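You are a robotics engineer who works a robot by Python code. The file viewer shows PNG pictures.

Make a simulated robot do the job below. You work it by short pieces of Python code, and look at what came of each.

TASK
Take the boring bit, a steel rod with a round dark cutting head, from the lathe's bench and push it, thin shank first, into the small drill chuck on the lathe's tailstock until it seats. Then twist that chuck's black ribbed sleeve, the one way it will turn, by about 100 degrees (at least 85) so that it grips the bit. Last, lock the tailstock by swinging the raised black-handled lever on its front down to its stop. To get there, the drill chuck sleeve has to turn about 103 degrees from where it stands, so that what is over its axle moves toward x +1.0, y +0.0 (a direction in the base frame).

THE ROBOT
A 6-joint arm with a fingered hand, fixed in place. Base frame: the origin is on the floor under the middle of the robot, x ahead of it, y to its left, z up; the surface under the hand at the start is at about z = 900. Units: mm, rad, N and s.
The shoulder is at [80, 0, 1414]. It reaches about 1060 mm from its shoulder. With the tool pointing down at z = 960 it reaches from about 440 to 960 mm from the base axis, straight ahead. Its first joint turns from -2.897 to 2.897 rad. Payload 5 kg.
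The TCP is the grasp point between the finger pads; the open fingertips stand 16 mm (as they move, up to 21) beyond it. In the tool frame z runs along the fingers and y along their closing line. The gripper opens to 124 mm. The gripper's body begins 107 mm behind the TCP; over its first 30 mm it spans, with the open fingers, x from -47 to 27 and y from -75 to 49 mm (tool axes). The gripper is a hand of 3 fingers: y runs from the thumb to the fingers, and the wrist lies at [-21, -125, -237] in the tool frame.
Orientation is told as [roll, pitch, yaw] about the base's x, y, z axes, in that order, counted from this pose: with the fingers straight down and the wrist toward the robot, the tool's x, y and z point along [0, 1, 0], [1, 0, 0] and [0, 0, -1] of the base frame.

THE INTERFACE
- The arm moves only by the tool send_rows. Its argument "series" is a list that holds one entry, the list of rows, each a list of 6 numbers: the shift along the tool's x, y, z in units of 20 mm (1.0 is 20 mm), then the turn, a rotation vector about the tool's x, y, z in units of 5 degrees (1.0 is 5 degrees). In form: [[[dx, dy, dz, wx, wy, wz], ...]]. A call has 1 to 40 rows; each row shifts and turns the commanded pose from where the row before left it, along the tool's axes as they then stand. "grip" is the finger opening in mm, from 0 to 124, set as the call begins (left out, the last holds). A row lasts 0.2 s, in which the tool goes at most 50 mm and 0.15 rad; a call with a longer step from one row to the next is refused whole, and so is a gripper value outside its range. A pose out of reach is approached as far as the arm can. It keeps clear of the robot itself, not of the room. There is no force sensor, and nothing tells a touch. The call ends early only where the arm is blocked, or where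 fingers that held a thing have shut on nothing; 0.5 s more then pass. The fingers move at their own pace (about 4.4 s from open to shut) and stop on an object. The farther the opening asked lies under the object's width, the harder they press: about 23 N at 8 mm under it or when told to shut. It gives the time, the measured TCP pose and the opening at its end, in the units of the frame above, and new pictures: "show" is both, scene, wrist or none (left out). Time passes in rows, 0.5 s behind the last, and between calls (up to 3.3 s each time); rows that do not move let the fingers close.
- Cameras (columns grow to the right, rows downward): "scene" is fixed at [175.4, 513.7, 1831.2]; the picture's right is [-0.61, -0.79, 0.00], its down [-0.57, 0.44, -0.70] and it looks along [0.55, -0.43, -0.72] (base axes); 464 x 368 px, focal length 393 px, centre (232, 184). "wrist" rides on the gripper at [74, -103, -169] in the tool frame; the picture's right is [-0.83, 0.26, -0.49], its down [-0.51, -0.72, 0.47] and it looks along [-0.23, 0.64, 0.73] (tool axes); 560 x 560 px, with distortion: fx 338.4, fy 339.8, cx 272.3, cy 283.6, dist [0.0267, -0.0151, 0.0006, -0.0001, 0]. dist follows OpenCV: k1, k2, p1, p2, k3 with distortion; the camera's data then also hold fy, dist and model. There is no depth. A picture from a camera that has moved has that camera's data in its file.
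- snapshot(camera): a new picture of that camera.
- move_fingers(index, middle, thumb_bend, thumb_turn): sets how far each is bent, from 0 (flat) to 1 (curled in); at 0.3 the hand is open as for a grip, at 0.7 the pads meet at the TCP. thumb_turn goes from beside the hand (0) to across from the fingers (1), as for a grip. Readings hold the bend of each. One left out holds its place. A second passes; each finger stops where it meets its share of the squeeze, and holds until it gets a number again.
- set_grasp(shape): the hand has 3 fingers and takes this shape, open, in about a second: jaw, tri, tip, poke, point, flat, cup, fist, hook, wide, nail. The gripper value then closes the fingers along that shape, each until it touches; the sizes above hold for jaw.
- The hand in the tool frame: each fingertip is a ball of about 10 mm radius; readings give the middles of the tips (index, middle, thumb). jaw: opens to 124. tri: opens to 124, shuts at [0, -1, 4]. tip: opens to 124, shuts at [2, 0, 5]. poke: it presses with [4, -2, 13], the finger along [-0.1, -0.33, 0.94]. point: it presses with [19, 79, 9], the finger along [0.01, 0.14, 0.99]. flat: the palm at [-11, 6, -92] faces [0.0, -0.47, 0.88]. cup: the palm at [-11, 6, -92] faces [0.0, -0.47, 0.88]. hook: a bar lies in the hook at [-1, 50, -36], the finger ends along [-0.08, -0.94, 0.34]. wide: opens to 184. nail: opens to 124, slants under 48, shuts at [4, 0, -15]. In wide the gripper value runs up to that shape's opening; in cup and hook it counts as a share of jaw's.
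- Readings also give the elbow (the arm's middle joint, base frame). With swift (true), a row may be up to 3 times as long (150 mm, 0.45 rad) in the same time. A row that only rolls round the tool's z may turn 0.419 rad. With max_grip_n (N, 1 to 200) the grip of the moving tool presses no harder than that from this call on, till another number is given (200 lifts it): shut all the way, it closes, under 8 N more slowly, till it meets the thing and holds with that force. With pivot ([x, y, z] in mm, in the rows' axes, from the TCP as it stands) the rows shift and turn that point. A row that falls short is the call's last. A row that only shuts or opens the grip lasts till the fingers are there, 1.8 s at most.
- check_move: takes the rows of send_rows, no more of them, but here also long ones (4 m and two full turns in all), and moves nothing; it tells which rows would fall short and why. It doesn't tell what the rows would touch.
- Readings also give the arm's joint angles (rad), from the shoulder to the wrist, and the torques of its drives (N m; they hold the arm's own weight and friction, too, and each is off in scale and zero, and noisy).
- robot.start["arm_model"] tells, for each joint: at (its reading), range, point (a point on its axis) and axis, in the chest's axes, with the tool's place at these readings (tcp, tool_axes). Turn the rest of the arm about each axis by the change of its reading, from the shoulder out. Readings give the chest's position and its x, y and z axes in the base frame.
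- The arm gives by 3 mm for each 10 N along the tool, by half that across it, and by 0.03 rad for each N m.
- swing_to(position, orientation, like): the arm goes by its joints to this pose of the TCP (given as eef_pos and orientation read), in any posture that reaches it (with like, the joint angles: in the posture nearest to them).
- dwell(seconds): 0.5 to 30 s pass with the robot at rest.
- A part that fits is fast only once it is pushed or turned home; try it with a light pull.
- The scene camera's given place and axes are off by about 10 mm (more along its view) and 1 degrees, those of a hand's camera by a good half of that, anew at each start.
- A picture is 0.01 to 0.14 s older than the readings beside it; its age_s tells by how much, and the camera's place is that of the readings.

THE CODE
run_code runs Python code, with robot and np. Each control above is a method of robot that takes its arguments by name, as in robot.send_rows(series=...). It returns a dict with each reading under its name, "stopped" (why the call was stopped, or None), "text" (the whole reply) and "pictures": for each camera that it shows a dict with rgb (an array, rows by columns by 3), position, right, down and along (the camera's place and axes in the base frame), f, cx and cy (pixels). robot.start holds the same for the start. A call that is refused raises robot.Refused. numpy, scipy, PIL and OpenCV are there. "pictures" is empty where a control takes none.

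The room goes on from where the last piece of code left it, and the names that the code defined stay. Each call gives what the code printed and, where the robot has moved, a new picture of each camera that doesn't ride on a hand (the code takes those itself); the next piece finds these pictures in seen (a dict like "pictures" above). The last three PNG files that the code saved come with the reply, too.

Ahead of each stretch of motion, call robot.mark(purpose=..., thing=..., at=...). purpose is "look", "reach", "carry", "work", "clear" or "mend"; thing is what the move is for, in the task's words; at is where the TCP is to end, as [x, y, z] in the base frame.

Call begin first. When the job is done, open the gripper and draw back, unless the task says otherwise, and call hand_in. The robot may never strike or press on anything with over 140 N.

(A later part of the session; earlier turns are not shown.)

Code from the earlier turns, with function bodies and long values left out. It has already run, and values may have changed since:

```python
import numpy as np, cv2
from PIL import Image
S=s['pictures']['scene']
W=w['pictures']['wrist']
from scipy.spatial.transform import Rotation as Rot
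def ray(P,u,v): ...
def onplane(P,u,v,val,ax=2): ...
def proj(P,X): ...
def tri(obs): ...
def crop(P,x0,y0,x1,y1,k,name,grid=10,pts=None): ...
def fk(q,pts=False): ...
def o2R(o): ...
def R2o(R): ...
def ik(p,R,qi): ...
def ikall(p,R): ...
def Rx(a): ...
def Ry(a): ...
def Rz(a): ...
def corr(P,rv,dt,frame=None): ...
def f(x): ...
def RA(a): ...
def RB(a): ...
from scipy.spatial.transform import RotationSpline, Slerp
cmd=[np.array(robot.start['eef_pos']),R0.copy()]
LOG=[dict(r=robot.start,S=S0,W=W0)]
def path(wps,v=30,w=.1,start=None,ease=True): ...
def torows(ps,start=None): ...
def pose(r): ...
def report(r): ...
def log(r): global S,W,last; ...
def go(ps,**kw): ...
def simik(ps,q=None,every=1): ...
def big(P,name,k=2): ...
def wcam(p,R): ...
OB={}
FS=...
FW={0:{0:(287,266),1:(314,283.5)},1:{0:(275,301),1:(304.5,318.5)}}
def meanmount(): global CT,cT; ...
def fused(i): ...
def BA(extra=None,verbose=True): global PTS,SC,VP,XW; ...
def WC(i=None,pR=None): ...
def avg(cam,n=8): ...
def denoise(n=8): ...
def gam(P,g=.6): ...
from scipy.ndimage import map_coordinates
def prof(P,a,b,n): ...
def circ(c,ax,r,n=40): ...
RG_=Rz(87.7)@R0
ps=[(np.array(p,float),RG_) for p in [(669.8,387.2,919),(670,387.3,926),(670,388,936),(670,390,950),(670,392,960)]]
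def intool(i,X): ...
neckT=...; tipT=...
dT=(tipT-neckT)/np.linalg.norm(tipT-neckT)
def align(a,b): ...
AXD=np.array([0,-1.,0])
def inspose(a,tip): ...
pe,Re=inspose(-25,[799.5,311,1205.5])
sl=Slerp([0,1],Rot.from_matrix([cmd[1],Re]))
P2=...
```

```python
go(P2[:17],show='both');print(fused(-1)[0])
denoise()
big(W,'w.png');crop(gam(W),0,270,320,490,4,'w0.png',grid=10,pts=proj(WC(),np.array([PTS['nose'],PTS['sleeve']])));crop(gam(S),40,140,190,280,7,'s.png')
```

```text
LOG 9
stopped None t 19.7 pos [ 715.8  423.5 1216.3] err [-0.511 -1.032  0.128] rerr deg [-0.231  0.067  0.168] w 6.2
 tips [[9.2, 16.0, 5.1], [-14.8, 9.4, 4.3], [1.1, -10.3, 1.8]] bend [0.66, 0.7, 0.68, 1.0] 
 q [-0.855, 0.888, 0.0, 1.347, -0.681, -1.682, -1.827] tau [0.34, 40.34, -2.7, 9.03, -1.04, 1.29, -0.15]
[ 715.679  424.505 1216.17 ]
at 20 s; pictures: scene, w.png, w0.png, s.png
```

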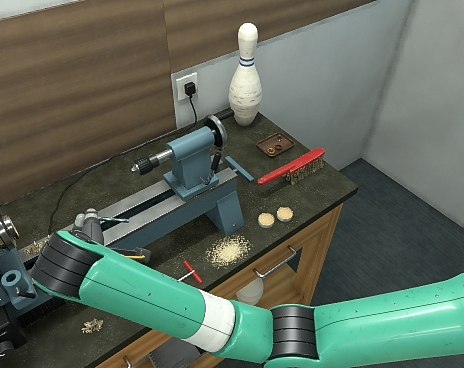

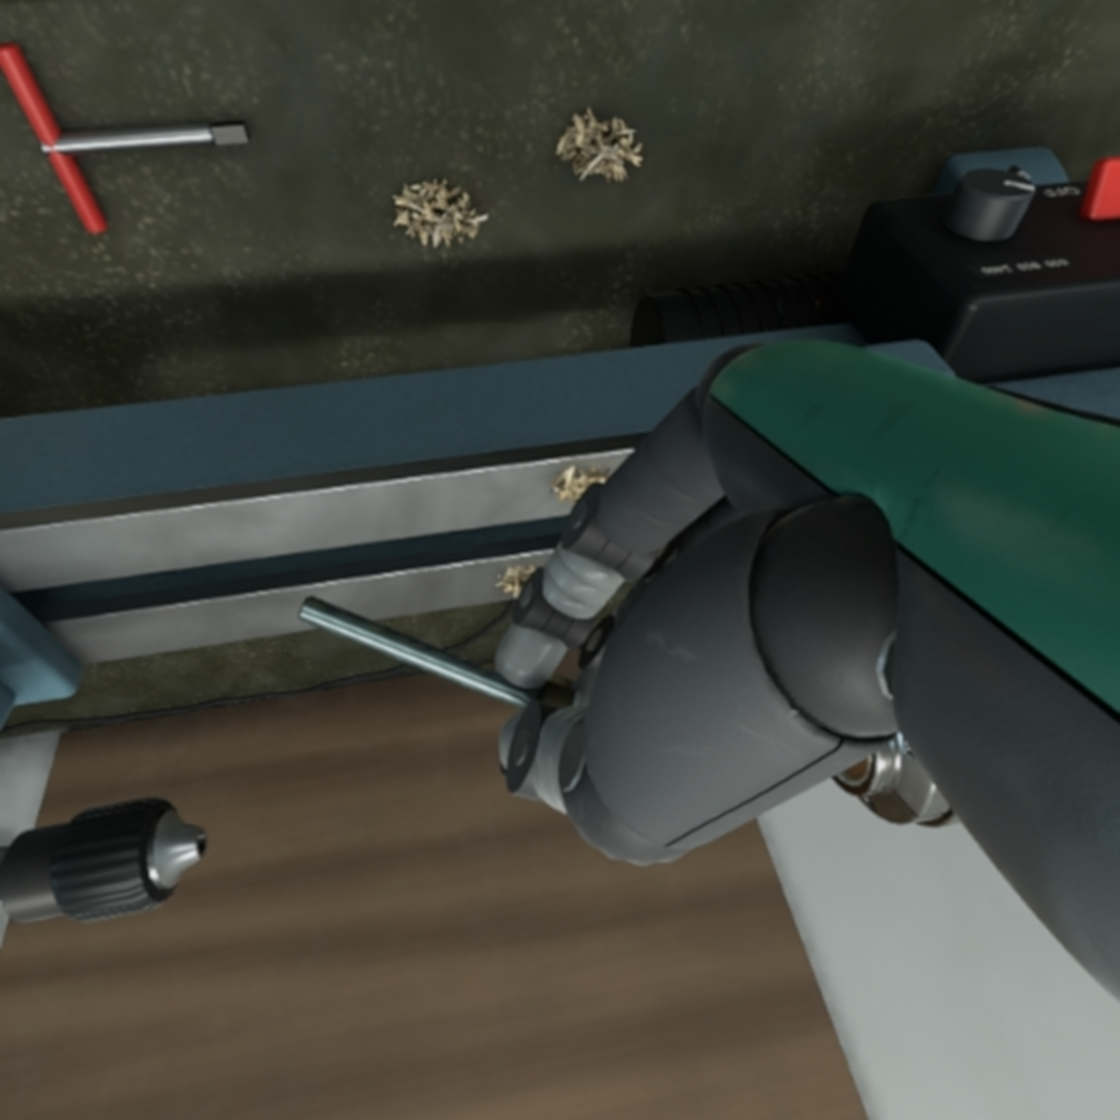

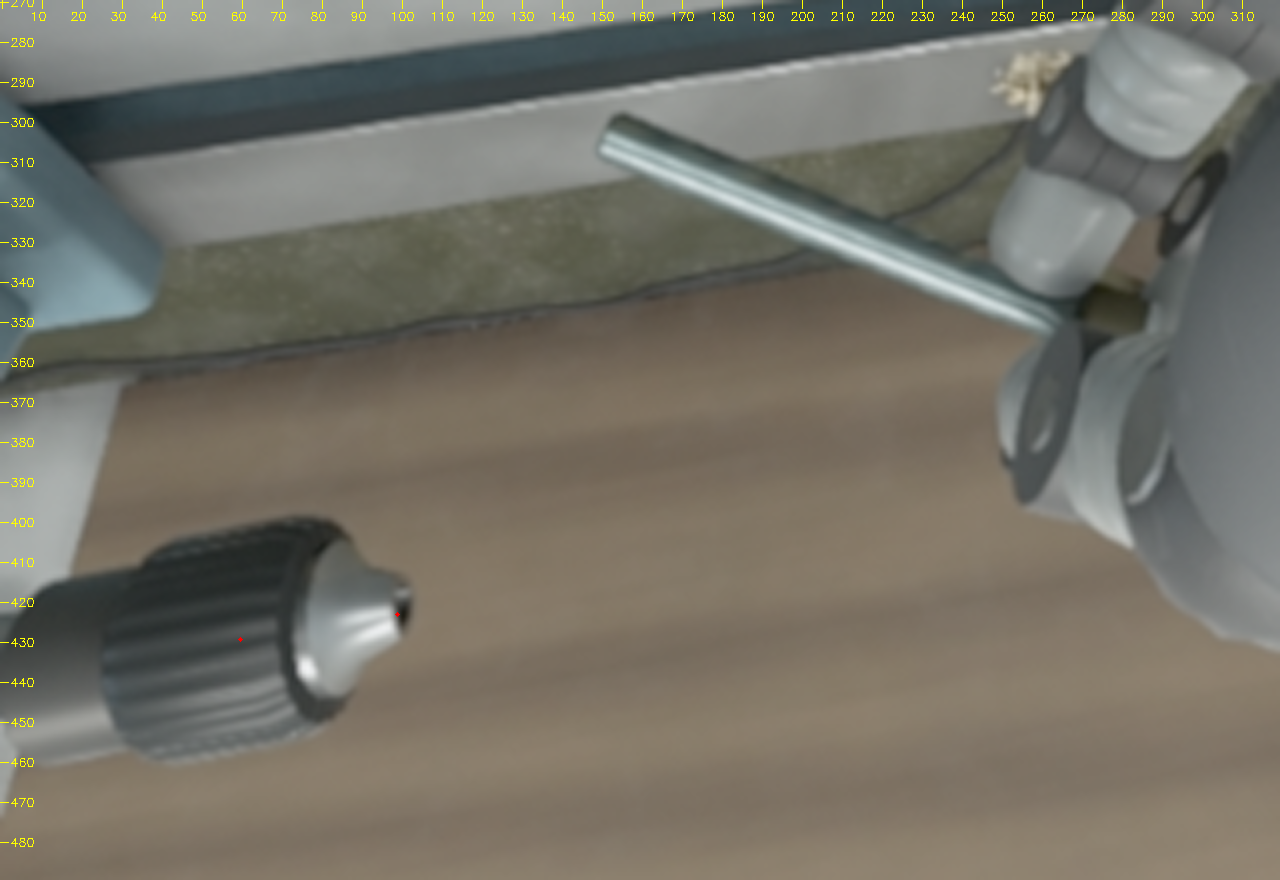

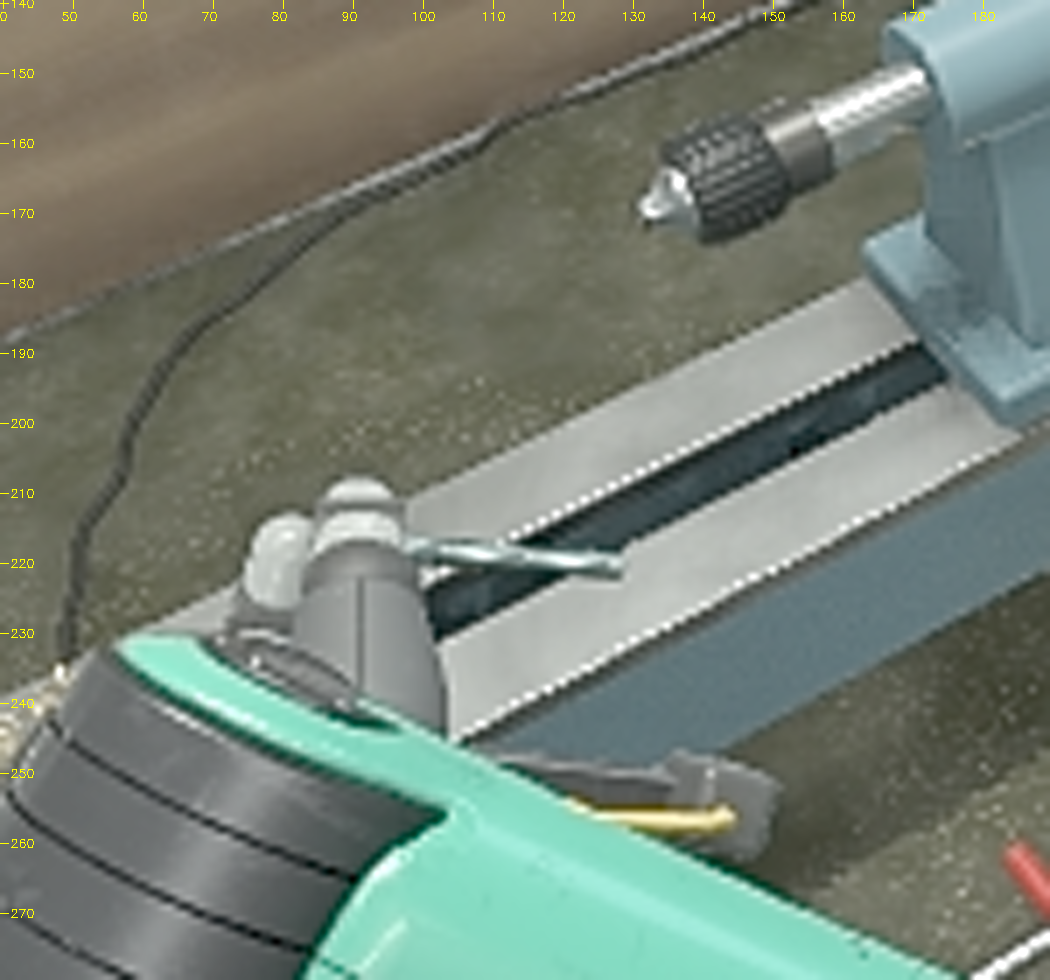

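```python
for i,te,se,tn,sn in[(9,(152,303.2),(128.3,220.8),(250,345.3),(101,218))]:
    a=tri([(WC(i),*te),(SC,*se)]);b=tri([(WC(i),*tn),(SC,*sn)])
    print(intool(i,a[0]),intool(i,b[0]),a[1],b[1])
ims=[]
for i in(7,8,9):
    p_,R_=fused(i)
    crop(gam(LOG[i]['W'],.5),230,300,310,400,7,'t.png',pts=proj(WC(i),np.array(LOG[i]['r']['fingertips'])@R_.T+p_));ims.append(np.array(Image.open('t.png')))
Image.fromarray(np.hstack(ims)).save('a.png')
crop(gam(W),50,390,120,460,14,'b.png')
crop(gam(S),70,195,140,235,16,'t.png',pts=proj(SC,np.array(LOG[i]['r']['fingertips'])@R_.T+p_))
```

```text
[74.818  2.143 18.872] [18.293 -6.493 -2.898] [0.1, 0.1] [2.9, 2.9]
at 20 s; pictures: a.png, b.png, t.png
```

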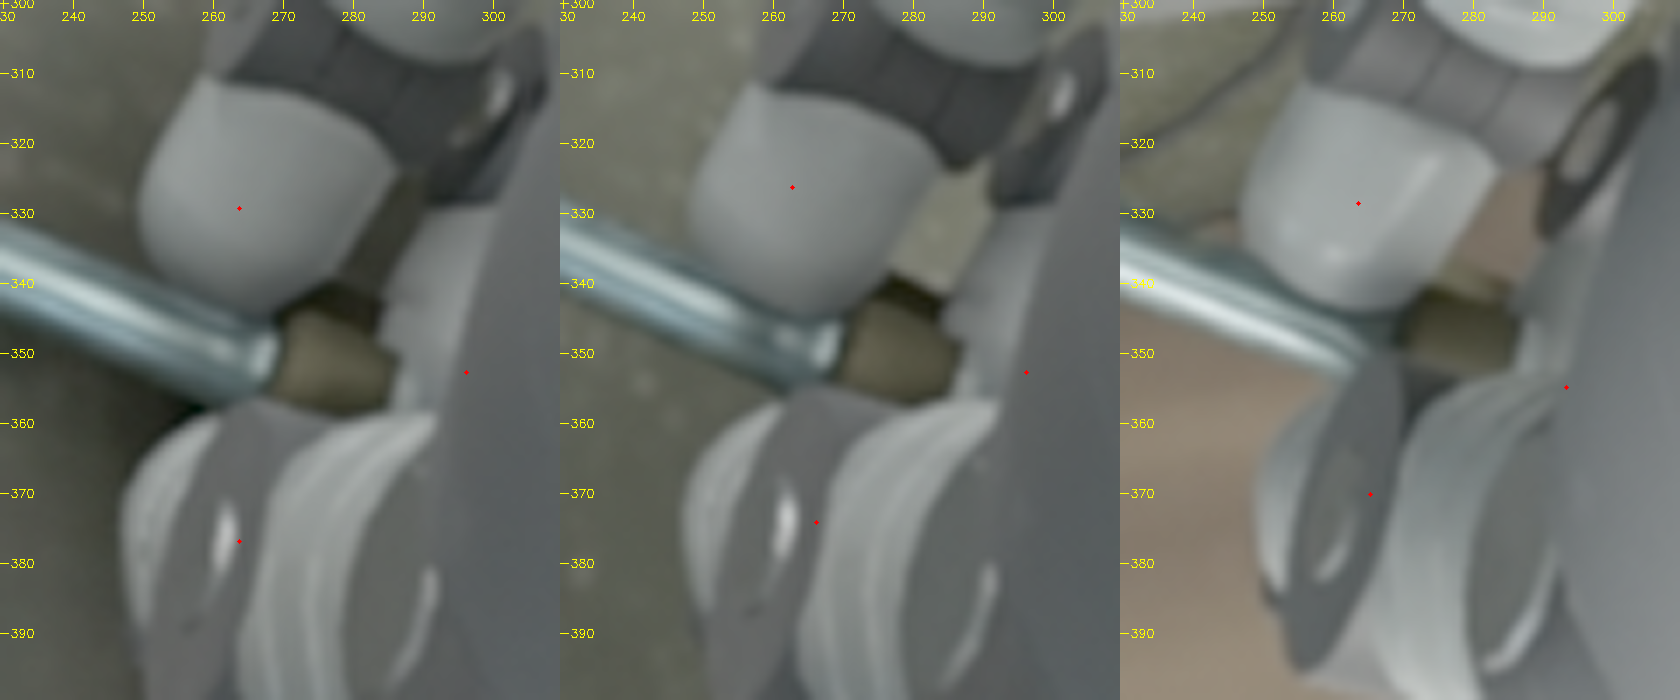

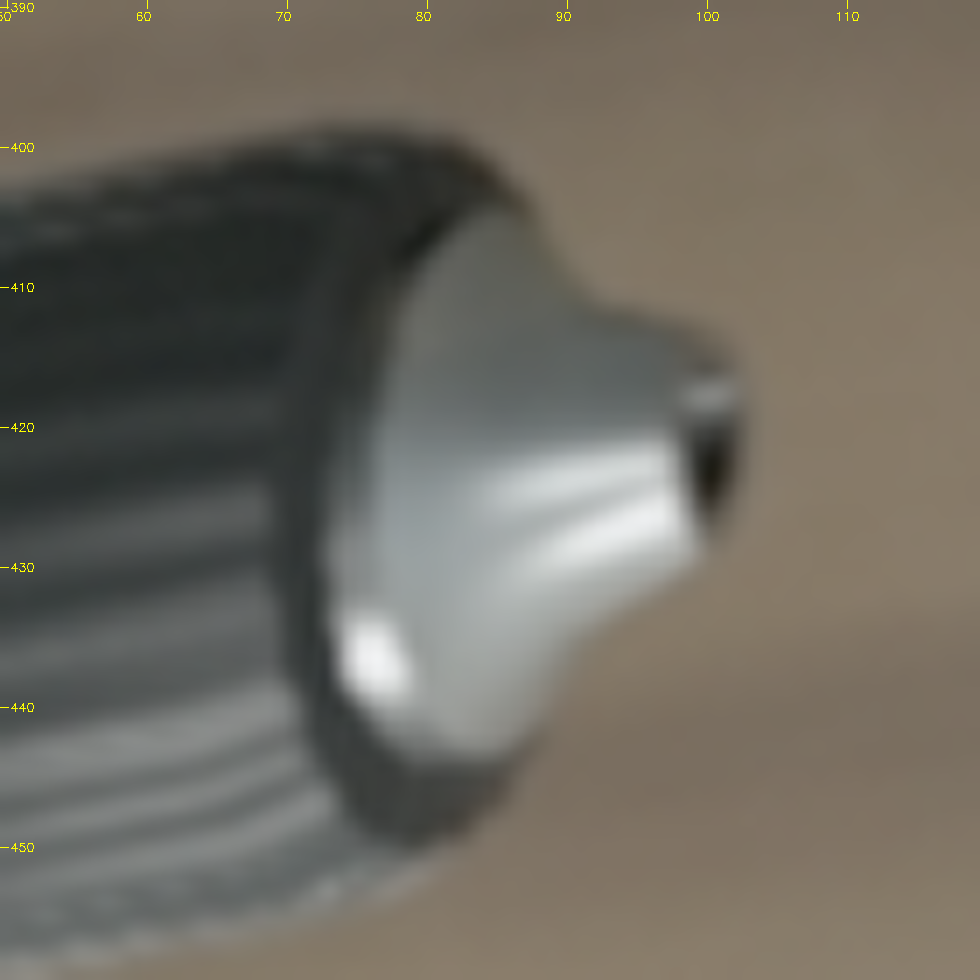

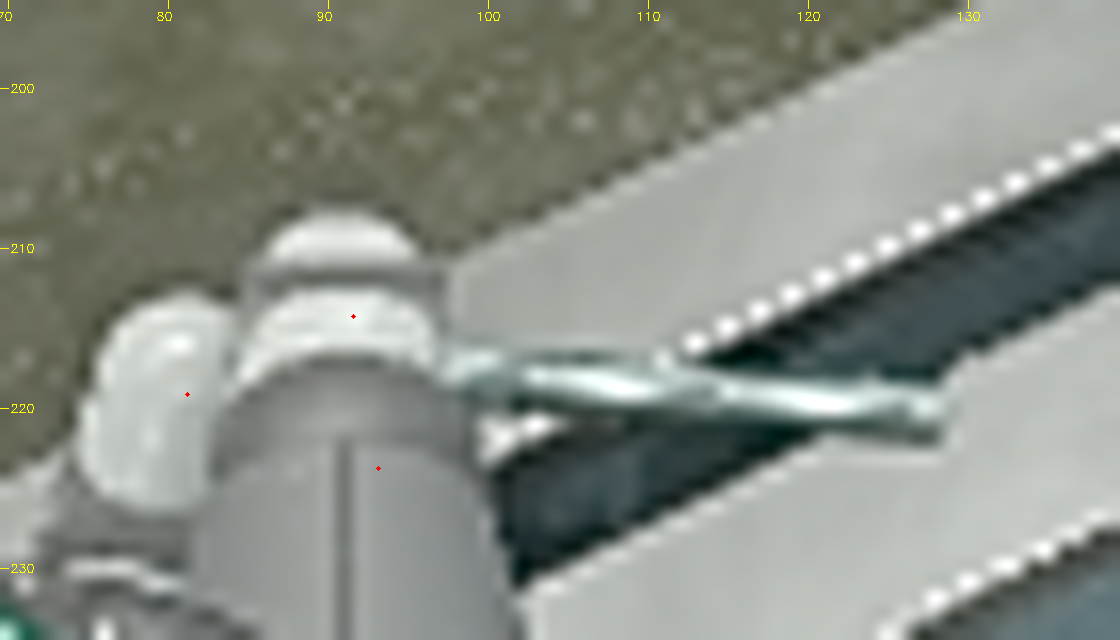

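```python
OB['keyfar'][9]=(48.3,114.3);OB['keynear'][9]=(3.8,23.8);OB['keyj'][9]=(106.3,67.3);OB['keytip'][9]=(122.8,66.3)
OB['cb2'][9]=(218.3,105.8);OB['cb1'][9]=(298.8,73.3);OB['nose'][9]=(100.3,421.3)
OB['nose']['S']=(131.7,169.7)
FW[7]={0:(264.3,329.3)};FS[7]={1:(134,297),2:(146.2,297.5)};FS[8]={1:(129.2,289.3),2:(141.8,289.7)};FS[9]={1:(81,218)}
BA()
def plane(P,a,b):
    o,d1=ray(P,*a);_,d2=ray(P,*b);n=np.cross(d1,d2);return o,n/np.linalg.norm(n)
def rayplane(P,uv,pl):
    o,d=ray(P,*uv);return o+d*((pl[0]-o)@pl[1])/(d@pl[1])
for i,te,tn,se,sn in[(7,(150.5,304),(267,351.5),(156.3,325.4),(140.7,301.3)),(8,(153,301.3),(267,350.3),(151.5,319.6),(136,293.6)),(9,(152,303.2),(267,349.5),(128.3,220.3),(99,217.9))]:
    pl=plane(SC,se,sn);a=intool(i,rayplane(WC(i),te,pl));b=intool(i,rayplane(WC(i),tn,pl));print(i,a,b,np.linalg.norm(a-b))
```

```text
p0 [ 903.1 -244.6  912.2] [-0.1 -0.   0.   0.1]
p1 [663.2 -90.1 917.1] [ 0.2  0.  -0.1 -0.2]
p2 [1214.9 -151.2 1103.3] [-0.1 -0.3 -0.3  0.4]
p3 [ 814.1   30.5 1074.9] [-0. -0. -0.  0.]
p6 [ 902.3 -280.2  908.5] [-0.2 -0.1  0.   0.2]
keyfar [704.7 239.  906.4] [ 0.1  0.3 -0.1 -0.1 -0.1  0.4]
keynear [626.6 239.2 902.7] [-0.1  0.4  0.1 -0.1 -0.2  0.2]
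keyj [665.3 312.8 905.1] [ 0.   0.5  0.2 -0.8 -0.1  0.  -0.   0.2 -0.1 -0.1]
keytip [664.8 328.6 906.6] [-0.1  0.5 -0.5 -0.3  0.7  0.3 -0.5 -0.2]
bolt [716.2  62.2 918.6] [-0. -0. -0.  0.]
ftl [ 750.2   95.9 1014. ] [ 0.  -0.1 -0.1  0.1]
ftr [ 754.9   28.1 1009.9] [ 0.  -0.2 -0.3  0.1]
fbl [709.7  96.3 899.9] [ 0.1  0.2  0.1 -0.1]
c1 [ 831.   433.7 1080.3] [-0.  -0.2 -0.3  0.1]
c2 [ 763.8  466.9 1081.3] [-0.  -0.1 -0.1  0. ]
c3 [ 834.4  503.  1081.6] [-0.  -0.  -0.1  0. ]
post [ 725.6  593.6 1154.9] [-0.  -0.2 -0.3 -0.1]
cb1 [684.8 510.5 904.5] [ 0.2  0.1 -0.1  0.1  0.4  0.3]
cb2 [711.9 418.4 901.9] [ 0.  -0.2  0.1  0.2  0.4 -0.4]
bitend [594.9 389.  902.7] [ 0.1  0.1  0.1  0.3  0.2 -0.3 -0.   0.1]
bitneck [668.4 389.3 911.4] [-0.2 -0.3 -0.4  0. ]
nose [ 800.4  291.9 1205.5] [-0.   0.2  0.3 -0.1  0.   0. ]
sleeve [ 798.1  264.1 1205.7] [-0.1  0.3  0.5 -0.1]
lbend [ 735.1  138.2 1121.2] [-0.1  1.   1.1 -0.2]
lhb [ 729.5  120.4 1168. ] [-0.   0.   0.1 -0. ]
work [ 799.9  551.5 1204.9] [-0. -0.  0.  0.]
tn [ 831.  -100.5  914.4] [ 0.2 -0.2 -0.1 -0.5 -0.2  0.4]
tf [962.8 -99.4 917.8] [-0.3 -0.1  0.   1.   0.2 -0.4]
bitend2 [594.7 389.3 903.1] [ 0.1  0.   0.  -0. ]
head2 [672.8 386.2 912. ] [-0.2 -0.2 -0.2 -0. ]
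tips 1 0 [ 0.   0.3  0.5  0.4 -0.1  0.1]
tips 1 1 [-0.1 -0.3 -0.3 -0.8  0.8 -0.7]
tips 1 2 [ 0.1  0.2 -0.2  0.4 -0.2 -1.2]
tips 1 3 [-0.  -0.4  0.1 -0.5]
tips 1 6 [-0.1 -0.2  0.1 -0. ]
tips 1 7 [ 0.   0.3  0.1 -0.7]
tips 1 8 [ 0.4  0.3 -0.4 -0.5]
tips 1 9 [0.2 0.6]
tips 0 0 [-0.7  1.3 -1.1  1.2]
tips 0 1 [ 0.5 -0.8 -1.5 -1.6]
tips 0 3 [1.6 0.8]
tips 0 6 [-0.2 -0.3  1.  -1.8]
tips 0 7 [-0.3 -0.2]
[-0.6    0.556 -1.301  1.393  1.03   0.544  0.109 -0.432 -0.02   1.28   0.055  0.979]
7 [75.277 -1.468 14.698] [2.378 2.603 5.162] 73.6329897261217
8 [75.001  1.71  16.373] [2.493 3.525 5.49 ] 73.34317031643808
9 [74.958  1.252 18.069] [ 0.394  7.59  11.479] 75.12289110361117
at 20 s; pictures: none, as the robot has not moved
```

```python
tipT=np.array([75,1.3,18.]);neckT=np.array([2.2,5.8,7.8]);dT=(tipT-neckT)/np.linalg.norm(tipT-neckT)
pe,Re=inspose(-25,[799.8,300,1205.2]);print(pe,ikall(pe,Re))
sl=Slerp([0,1],Rot.from_matrix([cmd[1],Re]))
P3=path([((768,404,1214),sl(.6).as_matrix()),(pe,Re)],v=20,w=.1)
simik(P3)
for a,b in P3: print((a+b@tipT).round(0))
c=robot.check_move(series=[torows(P3)])['text'];print(c)
if 'would fall short' not in c:
    go(P3,max_grip_n=10,show='both');print(fused(-1)[0]);denoise()
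    crop(gam(W),20,220,320,400,4,'w0.png',grid=10,pts=proj(WC(),np.array([PTS['nose'],PTS['sleeve']])));crop(gam(S),70,140,180,220,11,'s.png')
    crop(gam(W),100,260,190,330,13,'w1.png',grid=10)
```

```text
[ 790.535  376.549 1207.452] [array([-0.759,  0.602,  0.   ,  1.435, -0.981, -1.058, -2.162])]
0 [ 722.  423. 1216.] [-72.  65.  79.] [-0.85  0.87  0.    1.35 -0.7  -1.65 -1.85] 0.0 wrist [ 514.  499. 1369.]
1 [ 734.  420. 1216.] [-82.  68.  71.] [-0.85  0.85  0.    1.35 -0.75 -1.58 -1.89] 0.0 wrist [ 514.  496. 1352.]
2 [ 745.  416. 1216.] [-94.  70.  62.] [-0.85  0.82  0.    1.35 -0.79 -1.51 -1.94] 0.0 wrist [ 516.  492. 1334.]
3 [ 756.  412. 1215.] [-108.   71.   51.] [-0.84  0.79  0.    1.36 -0.83 -1.43 -1.98] 0.0 wrist [ 517.  485. 1315.]
4 [ 765.  406. 1214.] [-123.   71.   40.] [-0.83  0.75  0.    1.37 -0.87 -1.36 -2.03] 0.0 wrist [ 519.  476. 1296.]
5 [ 774.  399. 1213.] [-137.   70.   29.] [-0.81  0.71  0.    1.39 -0.9  -1.28 -2.07] 0.0 wrist [ 520.  464. 1276.]
6 [ 781.  390. 1211.] [-149.   68.   19.] [-0.79  0.67  0.    1.41 -0.94 -1.19 -2.11] 0.0 wrist [ 522.  449. 1255.]
7 [ 787.  381. 1209.] [-160.   66.   11.] [-0.77  0.62  0.    1.43 -0.97 -1.1  -2.14] 0.0 wrist [ 524.  432. 1234.]
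8 [ 791.  377. 1207.] [-165.   65.    8.] [-0.76  0.6   0.    1.43 -0.98 -1.06 -2.16] 0.0 wrist [ 526.  423. 1224.]
[ 703.  356. 1183.]
[ 719.  351. 1186.]
[ 734.  345. 1189.]
[ 749.  338. 1192.]
[ 763.  331. 1196.]
[ 775.  323. 1198.]
[ 785.  314. 1201.]
[ 795.  305. 1204.]
[ 800.  300. 1205.]
every row is in reach
fingertips at the last pose, as now bent (base frame): [[800.0, 367.0, 1196.0], [799.0, 391.0, 1203.0], [787.0, 376.0, 1218.0]]
LOG 10
stopped None t 22.0 pos [ 789.1  377.6 1209.2] err [-1.435  1.051  1.748] rerr deg [ 0.031 -0.126 -0.116] w 7.0
 tips [[10.0, 15.5, 4.7], [-16.1, 9.7, 4.6], [0.4, -11.2, 1.3]] bend [0.66, 0.7, 0.68, 1.0] 
 q [-0.761, 0.602, 0.0, 1.436, -0.983, -1.059, -2.162] tau [0.35, 37.44, -3.0, 10.04, -2.01, 1.49, -0.28]
[ 789.38   377.421 1208.323]
at 22 s; pictures: scene, w0.png, s.png, w1.png
```

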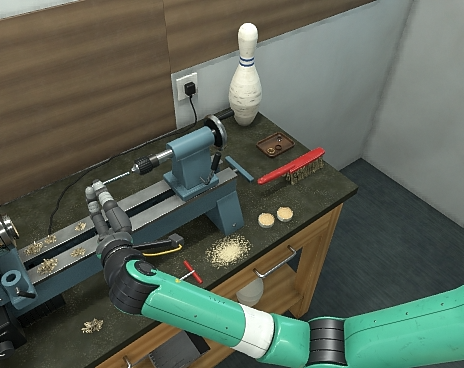

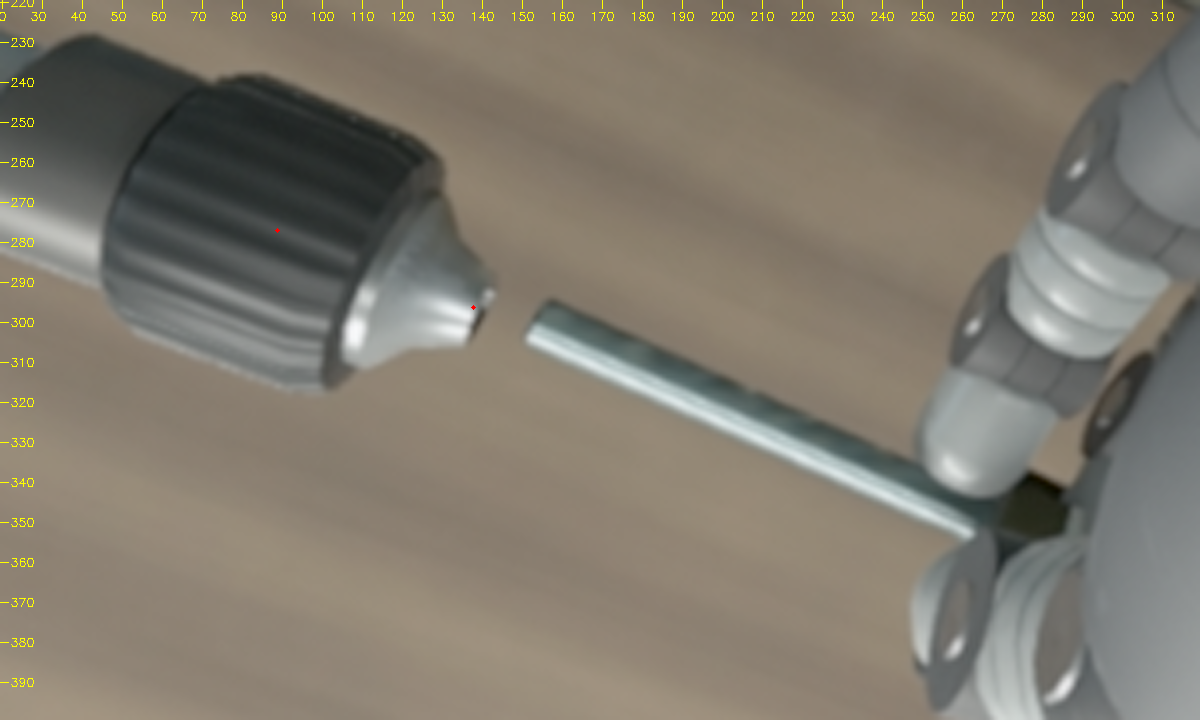

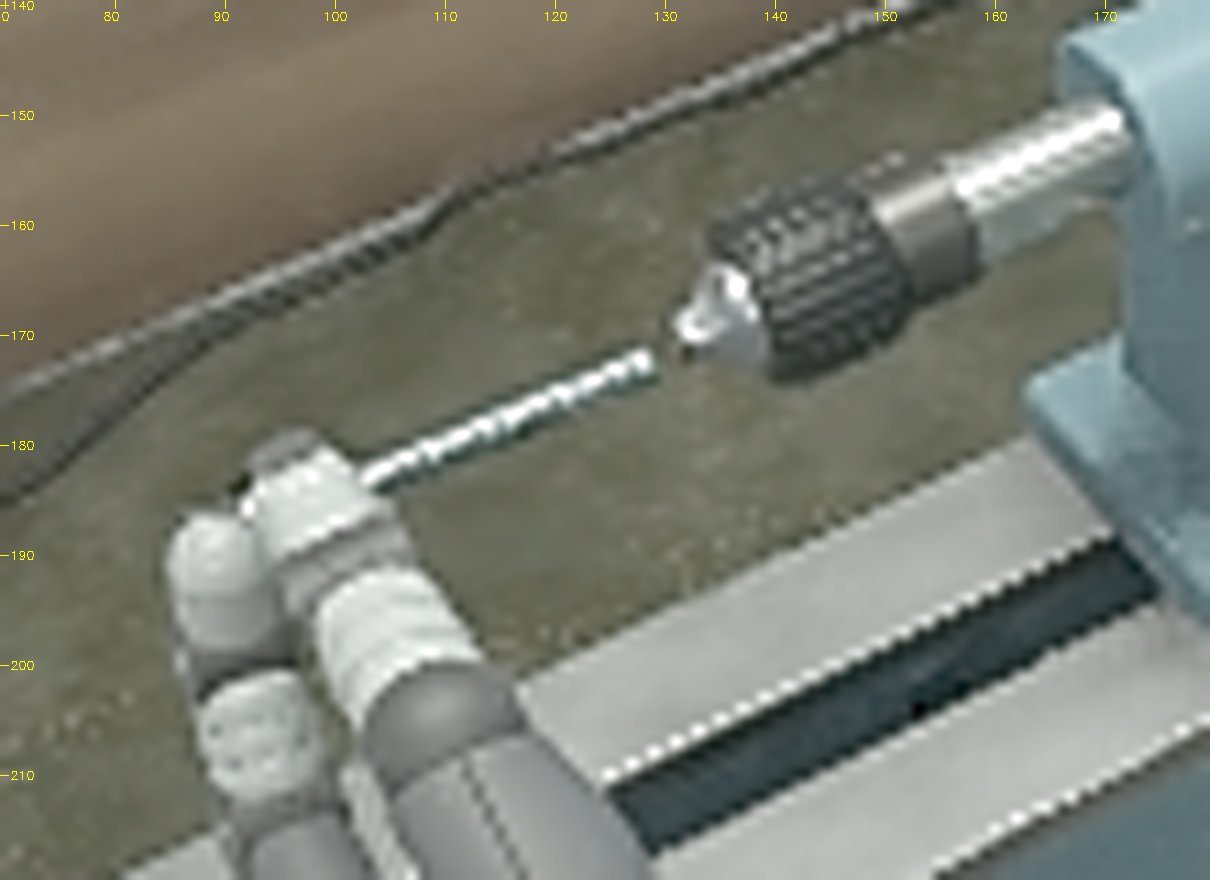

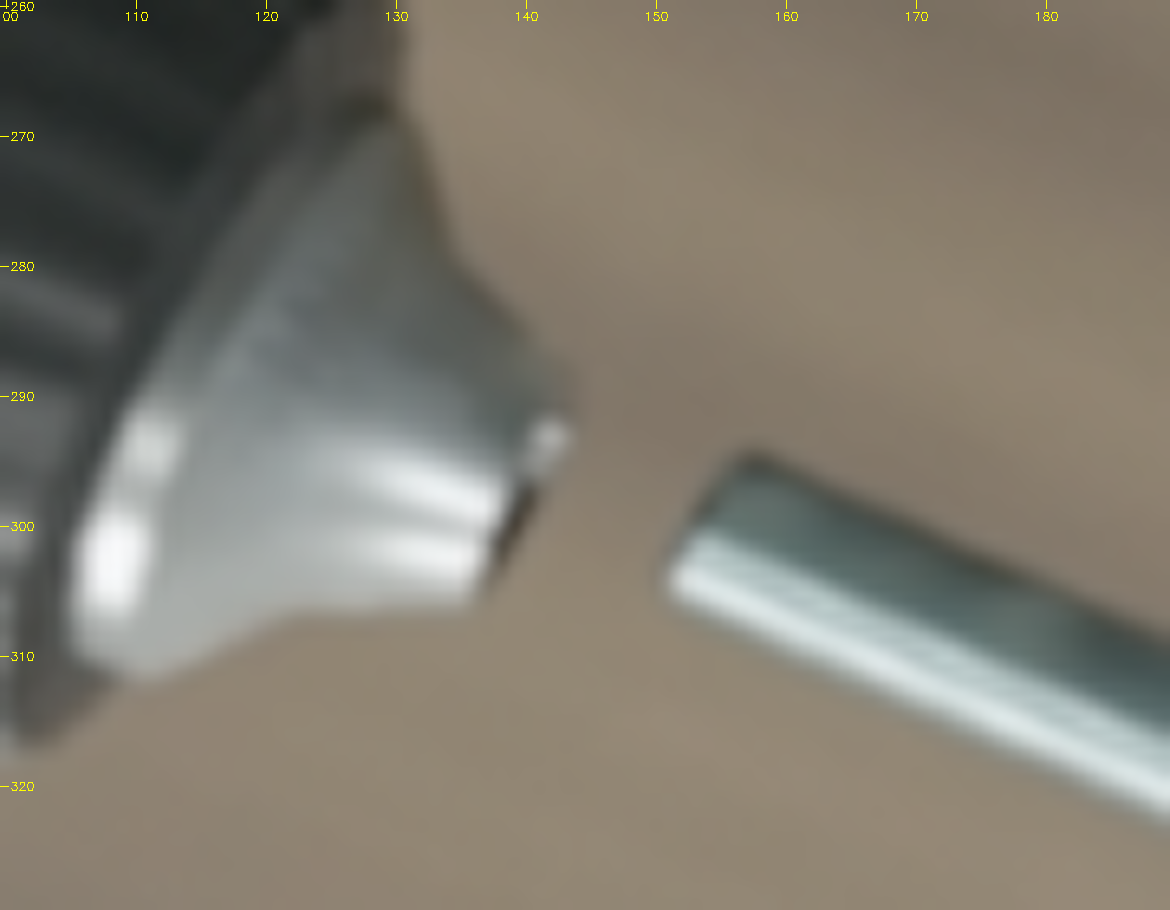

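```python
A0=np.array([800.,0,1205.3])
def rect(P,im,y0,y1,s=28,st=.2):
    v=P['position']-A0;v[1]=0;v/=np.linalg.norm(v);n=np.array([v[2],0,-v[0]])
    ys=np.arange(y0,y1,st);ss=np.arange(-s,s+1e-6,st)
    X=A0+ys[None,:,None]*np.array([0,1,0])+ss[:,None,None]*n
    Xf=X.reshape(-1,3)-P['position'];c=np.c_[Xf@P['right'],Xf@P['down']]/(Xf@P['along'])[:,None]
    if 'dist' in P:
        k1,k2,p1,p2,_=P['dist'];x,y=c.T;r2=x*x+y*y;g=1+k1*r2+k2*r2*r2
        c=np.c_[x*g+2*p1*x*y+p2*(r2+2*x*x),y*g+p1*(r2+2*y*y)+2*p2*x*y]
    u=P['cx']+P['f']*c[:,0];w=P['cy']+P.get('fy',P['f'])*c[:,1]
    out=np.stack([map_coordinates(im[...,k].astype(float),[w,u],order=1) for k in range(3)],1).reshape(len(ss),len(ys),3)
    return out,ys,ss,n
def showrect(items,name,y0=190,y1=380):
    ims=[]
    for P,im in items:
        o,ys,ss,n=rect(P,im,y0,y1,st=.15);print(n)
        o=(255*(np.clip(o,0,255)/255)**.65).astype(np.uint8).copy()
        o[len(ss)//2,::6]=(255,0,0)
        for y in range(y0,y1,10):
            X=int((y-y0)/.15);cv2.line(o,(X,0),(X,8),(255,255,0));cv2.putText(o,str(y),(X-12,20),0,.4,(255,255,0))
        ims.append(o)
    Image.fromarray(np.vstack(ims)).save(name)
LOG[10]['S']['fl']=avg('scene',30);print(robot.snapshot(camera='scene').get('clock'))
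showrect([(WC(10),LOG[10]['W']['fl']),(SC,LOG[10]['S']['fl']),(WC(9),LOG[9]['W']['fl']),(WC(1),LOG[1]['W']['rgb'])],'a.png')
def edges(P,im,ya,yb,r,win=2.5):
    o,ys,ss,n=rect(P,im,ya,yb,s=r+8,st=.1);pr=o.mean(1)
    from scipy.ndimage import gaussian_filter1d as gf
    g=np.linalg.norm(gf(pr,4,axis=0,order=1),axis=1);e=[]
    for c in(-r,r):
        m=np.abs(ss-c)<win;e.append(ss[m][np.argmax(g[m])])
    return np.round([e[0],e[1],(e[0]+e[1])/2,e[1]-e[0]],2)
for nm,(P,im) in dict(w10=(WC(10),LOG[10]['W']['fl']),s=(SC,LOG[10]['S']['fl']),w9=(WC(9),LOG[9]['W']['fl']),w1=(WC(1),LOG[1]['W']['rgb'])).items():
    print(nm,'sleeve',edges(P,im,252,272,20.5),'body',edges(P,im,228,240,17.5),'quill',edges(P,im,195,215,12.5))
for ya in(302,320,340): print(ya,edges(WC(10),LOG[10]['W']['fl'],ya,ya+12,4,3))
```

```text
None
[0.072 0.    0.997]
[0.697 0.    0.717]
[0.353 0.    0.935]
[0.369 0.    0.929]
w10 sleeve [-19.6  19.4  -0.1  39. ] body [-15.6  16.6   0.5  32.2] quill [-11.2  10.   -0.6  21.2]
s sleeve [-19.5   18.    -0.75  37.5 ] body [-15.4   16.1    0.35  31.5 ] quill [-11.5   10.4   -0.55  21.9 ]
w9 sleeve [-19.6   18.9   -0.35  38.5 ] body [-15.7   16.4    0.35  32.1 ] quill [-15.   10.   -2.5  25. ]
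w1 sleeve [-19.6  18.4  -0.6  38. ] body [-15.6  15.   -0.3  30.6] quill [-11.8  10.8  -0.5  22.6]
302 [-1.   2.2  0.6  3.2]
320 [-1.  3.  1.  4.]
340 [-3.4  3.8  0.2  7.2]
at 22 s; pictures: a.png
```

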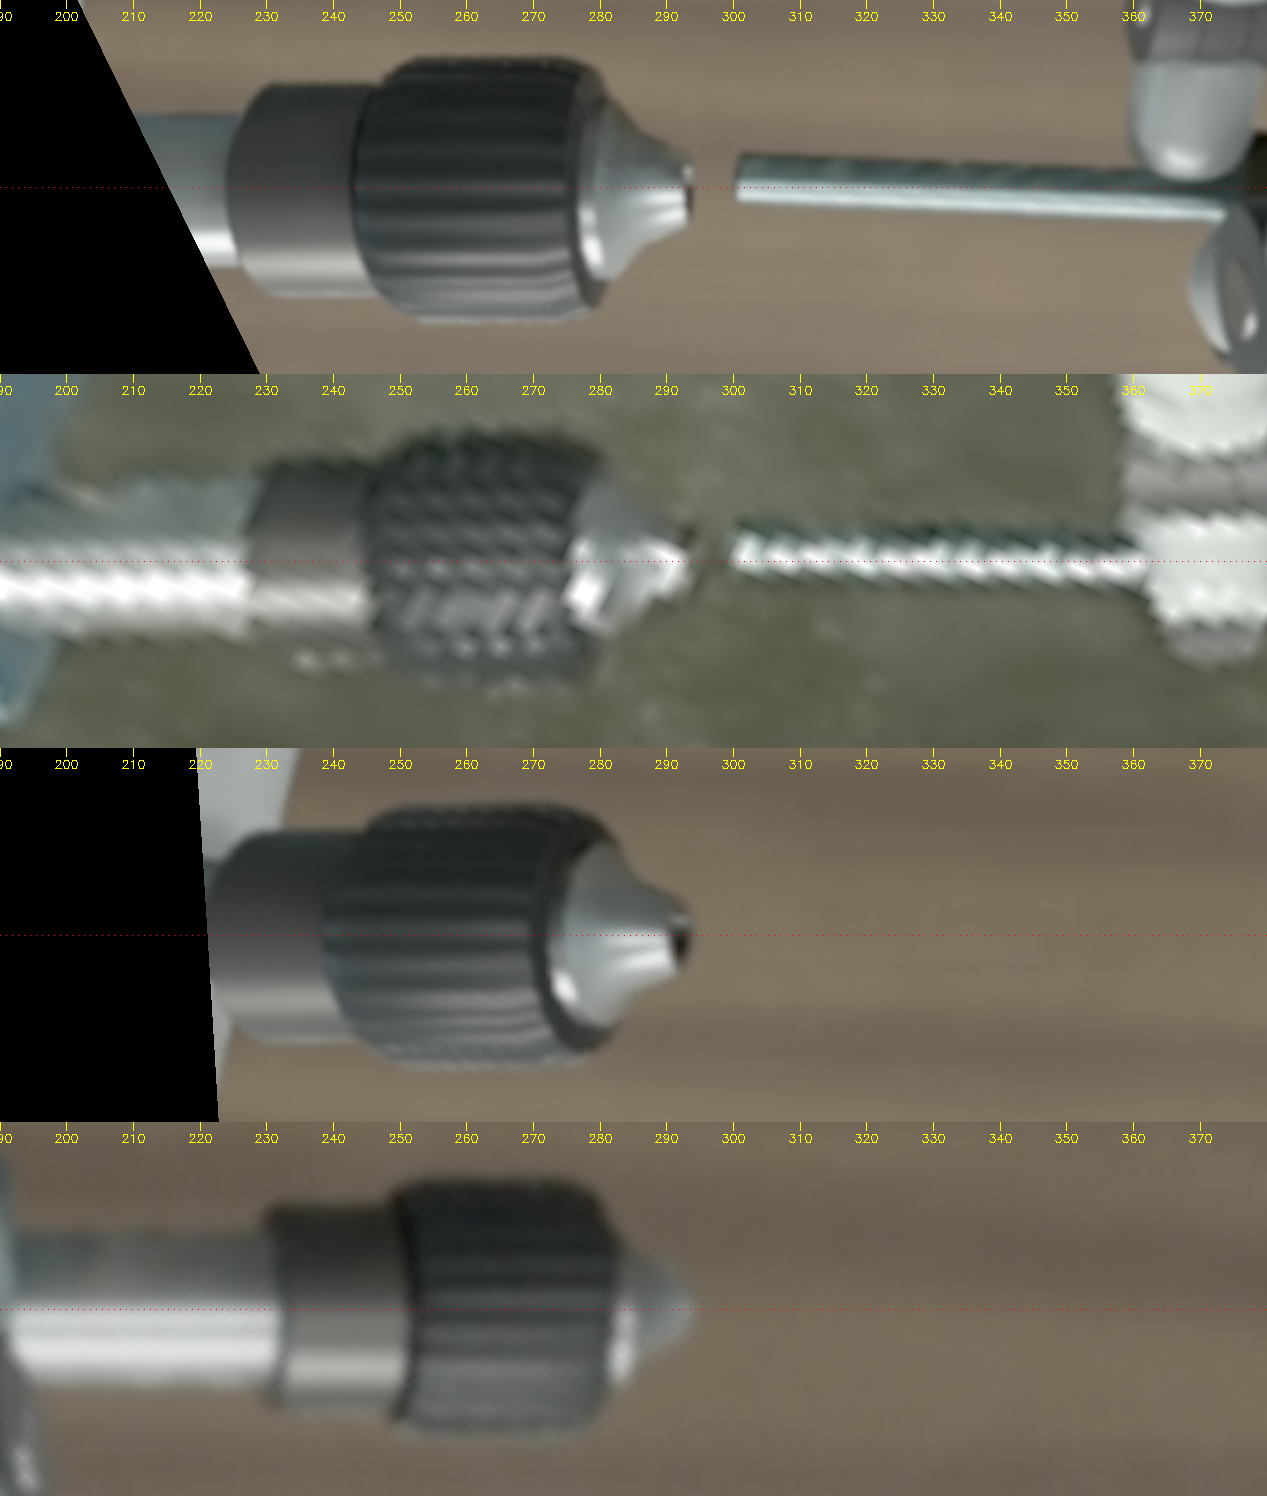

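```python
def plot(curves,name,xr,yr,size=(1200,700)):
    im=np.full((size[1],size[0],3),255,np.uint8)
    fx=lambda x:((np.array(x)-xr[0])/(xr[1]-xr[0])*size[0]).astype(int);fy=lambda y:(size[1]-(np.array(y)-yr[0])/(yr[1]-yr[0])*size[1]).astype(int)
    for x in range(int(xr[0]),int(xr[1])+1):
        cv2.line(im,(int(fx(x)),0),(int(fx(x)),size[1]),(225,225,225));cv2.putText(im,str(x),(int(fx(x))-6,12),0,.35,(0,0,0))
    cv2.line(im,(0,int(fy(0))),(size[0],int(fy(0))),(150,150,150))
    cols=[(255,0,0),(0,160,0),(0,0,255),(0,0,0),(200,120,0),(160,0,160)]
    for (x,y),c in zip(curves,cols): cv2.polylines(im,[np.c_[fx(x),fy(y)].astype(np.int32)],False,c,1,cv2.LINE_AA)
    Image.fromarray(im).save(name)
BG=np.mean([LOG[i]['S']['fl'] for i in(6,7,8)],0)
def bitprof(i,yas=((303,318),(320,335),(338,353))):
    im=LOG[i]['S']['fl'];k=im[120:150,60:120].mean()/BG[120:150,60:120].mean();D=im/k-BG;cs=[];cw=[]
    for ya,yb in yas:
        o,ys,ss,n=rect(SC,D,ya,yb,s=12,st=.1);cs.append((ss,o.mean((1,2))))
        o,ys,ss,n=rect(WC(i),LOG[i]['W']['fl'],ya,yb,s=12,st=.1);pr=o.mean(1);c=pr[:,2]-pr[:,0];cw.append((ss,c))
        h=(c[:20].mean()+c[-20:].mean())/2;h=(h+np.median(c[c>h+.6*(c.max()-h)]))/2;e=ss[c>h];print('wrist',(ya+yb)/2,e[0],e[-1],(e[0]+e[-1])/2)
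    plot(cs,'a.png',(-12,12),(-50,200));plot(cw,'b.png',(-12,12),(-50,50))
bitprof(10)
cs=[]
for ya,yb in((200,225),(232,244),(254,272)):
    o,ys,ss,n=rect(SC,BG,ya,yb,s=26,st=.1);pr=o.mean(1);cs.append((ss,pr.mean(1)));cs.append((ss,(pr[:,2]-pr[:,1])*4+150))
plot(cs,'c.png',(-26,26),(0,260))
```

```text
wrist 310.5 -4.600000000000026 2.899999999999947 -0.8500000000000396
wrist 327.5 -3.9000000000000288 3.5999999999999446 -0.1500000000000421
wrist 345.5 -3.2000000000000313 4.399999999999942 0.5999999999999552
at 22 s; pictures: a.png, b.png, c.png
```

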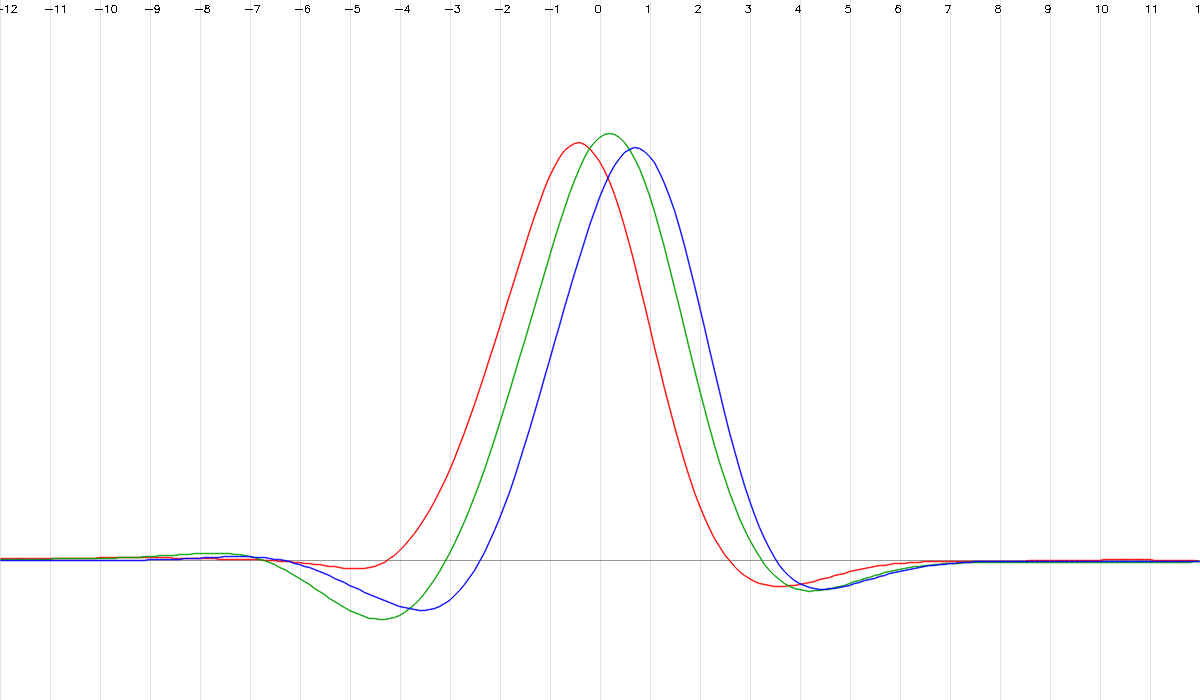

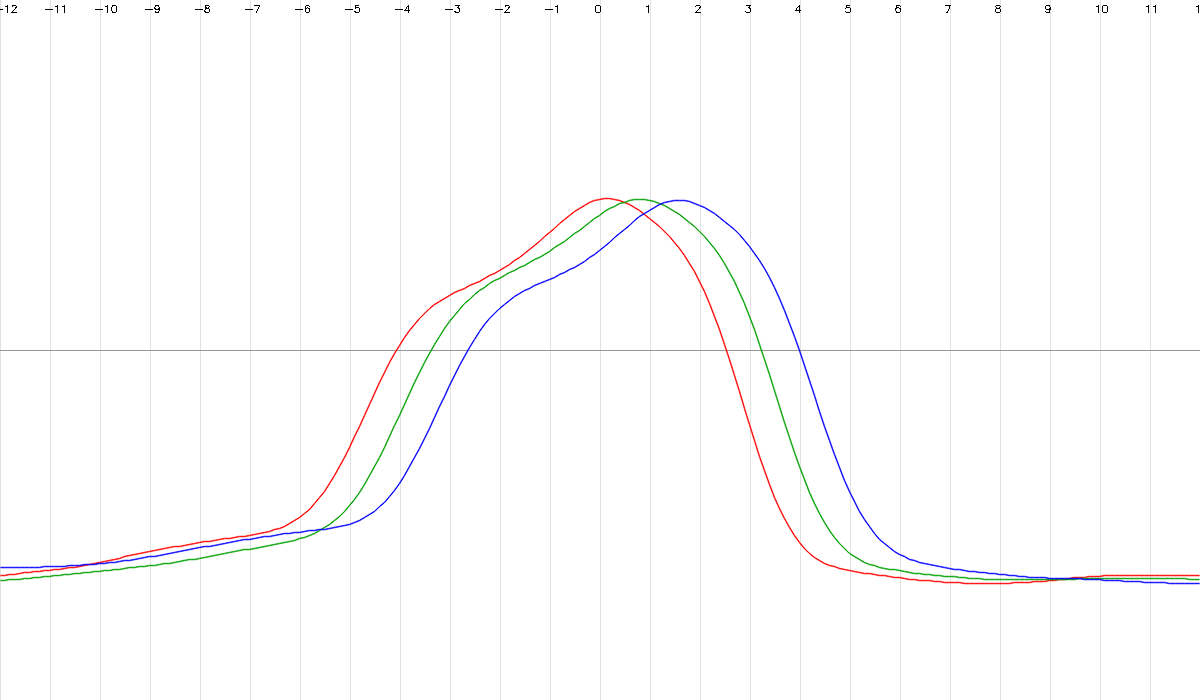

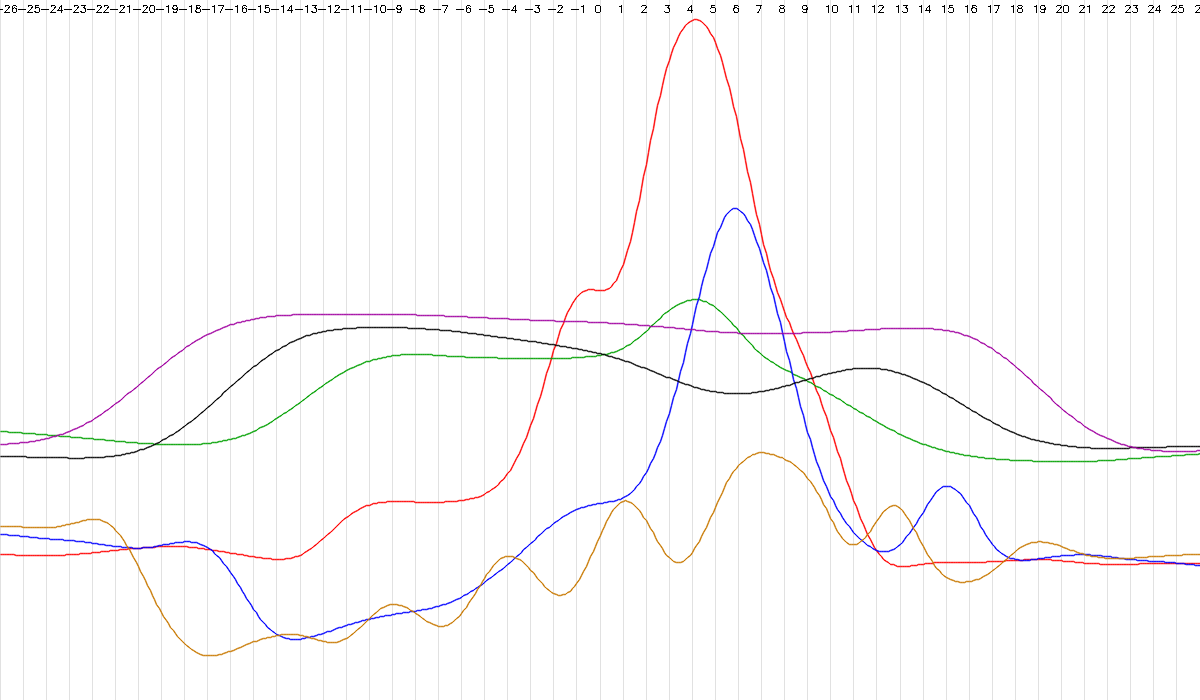

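```python
def adjust(tip,dtip,rv):
    # turn about the bit's tip (as measured) and shift it
    pa=fused(-1)[0];Rr=Rot.from_rotvec(rv).as_matrix();arm=pa-np.array(tip)
    return cmd[0]+np.array(dtip)+Rr@arm-arm,Rr@cmd[1]
t=adjust([799,301,1204],[1.0,-6,1.5],[-.041,0,.005])
robot.mark(purpose='carry',thing='boring bit',at=[float(v) for v in t[0]])
go(path([t],v=4,w=.03),show='both');print(fused(-1)[0]-cmd[0]);denoise(16)
def bitmeas(i,yas):
    im=LOG[i]['S']['fl'];k=im[120:150,60:120].mean()/BG[120:150,60:120].mean();D=im/k-BG
    for ya,yb in yas:
        o,ys,ss,n=rect(SC,D,ya,yb,s=12,st=.1);pr=o.mean(1);l=pr.mean(1);m=l>l.max()/2;hl=(ss[m][0]+ss[m][-1])/2
        ch=pr[:,2]-pr[:,1];m=ch>ch.max()/2;cc=(ss[m][0]+ss[m][-1])/2
        o,ys,ss,n=rect(WC(i),LOG[i]['W']['fl'],ya,yb,s=12,st=.1);pr=o.mean(1);c=pr[:,2]-pr[:,0]
        h=(c[:20].mean()+c[-20:].mean())/2;h=(h+np.median(c[c>h+.6*(c.max()-h)]))/2;e=ss[c>h]
        print('y',(ya+yb)/2,'wrist c %.2f w %.2f'%((e[0]+e[-1])/2,e[-1]-e[0]),'scene hl %.2f chroma %.2f'%(hl,cc))
    for ya,yb in((233,244),(255,272)):
        o,ys,ss,n=rect(WC(i),LOG[i]['W']['fl'],ya,yb,s=26,st=.1);pr=o.mean(1);c=pr[:,2]-pr[:,0]
        h=(c[:20].mean()+c[-20:].mean())/2;h=(h+np.median(c[np.abs(ss)<14]))/2;e=ss[c>h];print('chuck wrist c %.2f w %.2f'%((e[0]+e[-1])/2,e[-1]-e[0]))
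bitmeas(10,((303,318),(320,335),(338,353)));bitmeas(11,((298,313),(315,330),(332,347)))
showrect([(WC(11),LOG[11]['W']['fl']),(SC,LOG[11]['S']['fl'])],'a.png',220,400)
```

```text
LOG 11
stopped None t 22.8 pos [ 790.3  370.2 1205.3] err [-0.853 -0.413 -0.517] rerr deg [0.136 0.099 0.017] w 7.0
 tips [[10.0, 15.5, 4.7], [-16.1, 9.7, 4.6], [0.4, -11.2, 1.3]] bend [0.66, 0.7, 0.68, 1.0] 
 q [-0.75, 0.586, 0.0, 1.452, -0.979, -1.052, -2.204] tau [0.36, 35.05, -2.63, 10.87, -1.79, 1.33, -0.43]
[-1.067 -0.576 -1.33 ]
y 310.5 wrist c -0.85 w 7.50 scene hl -0.50 chroma -1.60
y 327.5 wrist c -0.15 w 7.50 scene hl 0.10 chroma -1.15
y 345.5 wrist c 0.60 w 7.60 scene hl 0.65 chroma -0.55
chuck wrist c 0.40 w 31.80
chuck wrist c 0.45 w 39.50
y 305.5 wrist c -2.05 w 7.50 scene hl -0.30 chroma -1.50
y 322.5 wrist c -2.00 w 7.40 scene hl -0.30 chroma -1.55
y 339.5 wrist c -1.90 w 7.60 scene hl -0.40 chroma -1.55
chuck wrist c -0.40 w 31.80
chuck wrist c -0.30 w 39.60
[0.065 0.    0.998]
[0.697 0.    0.717]
at 23 s; pictures: scene, a.png
```

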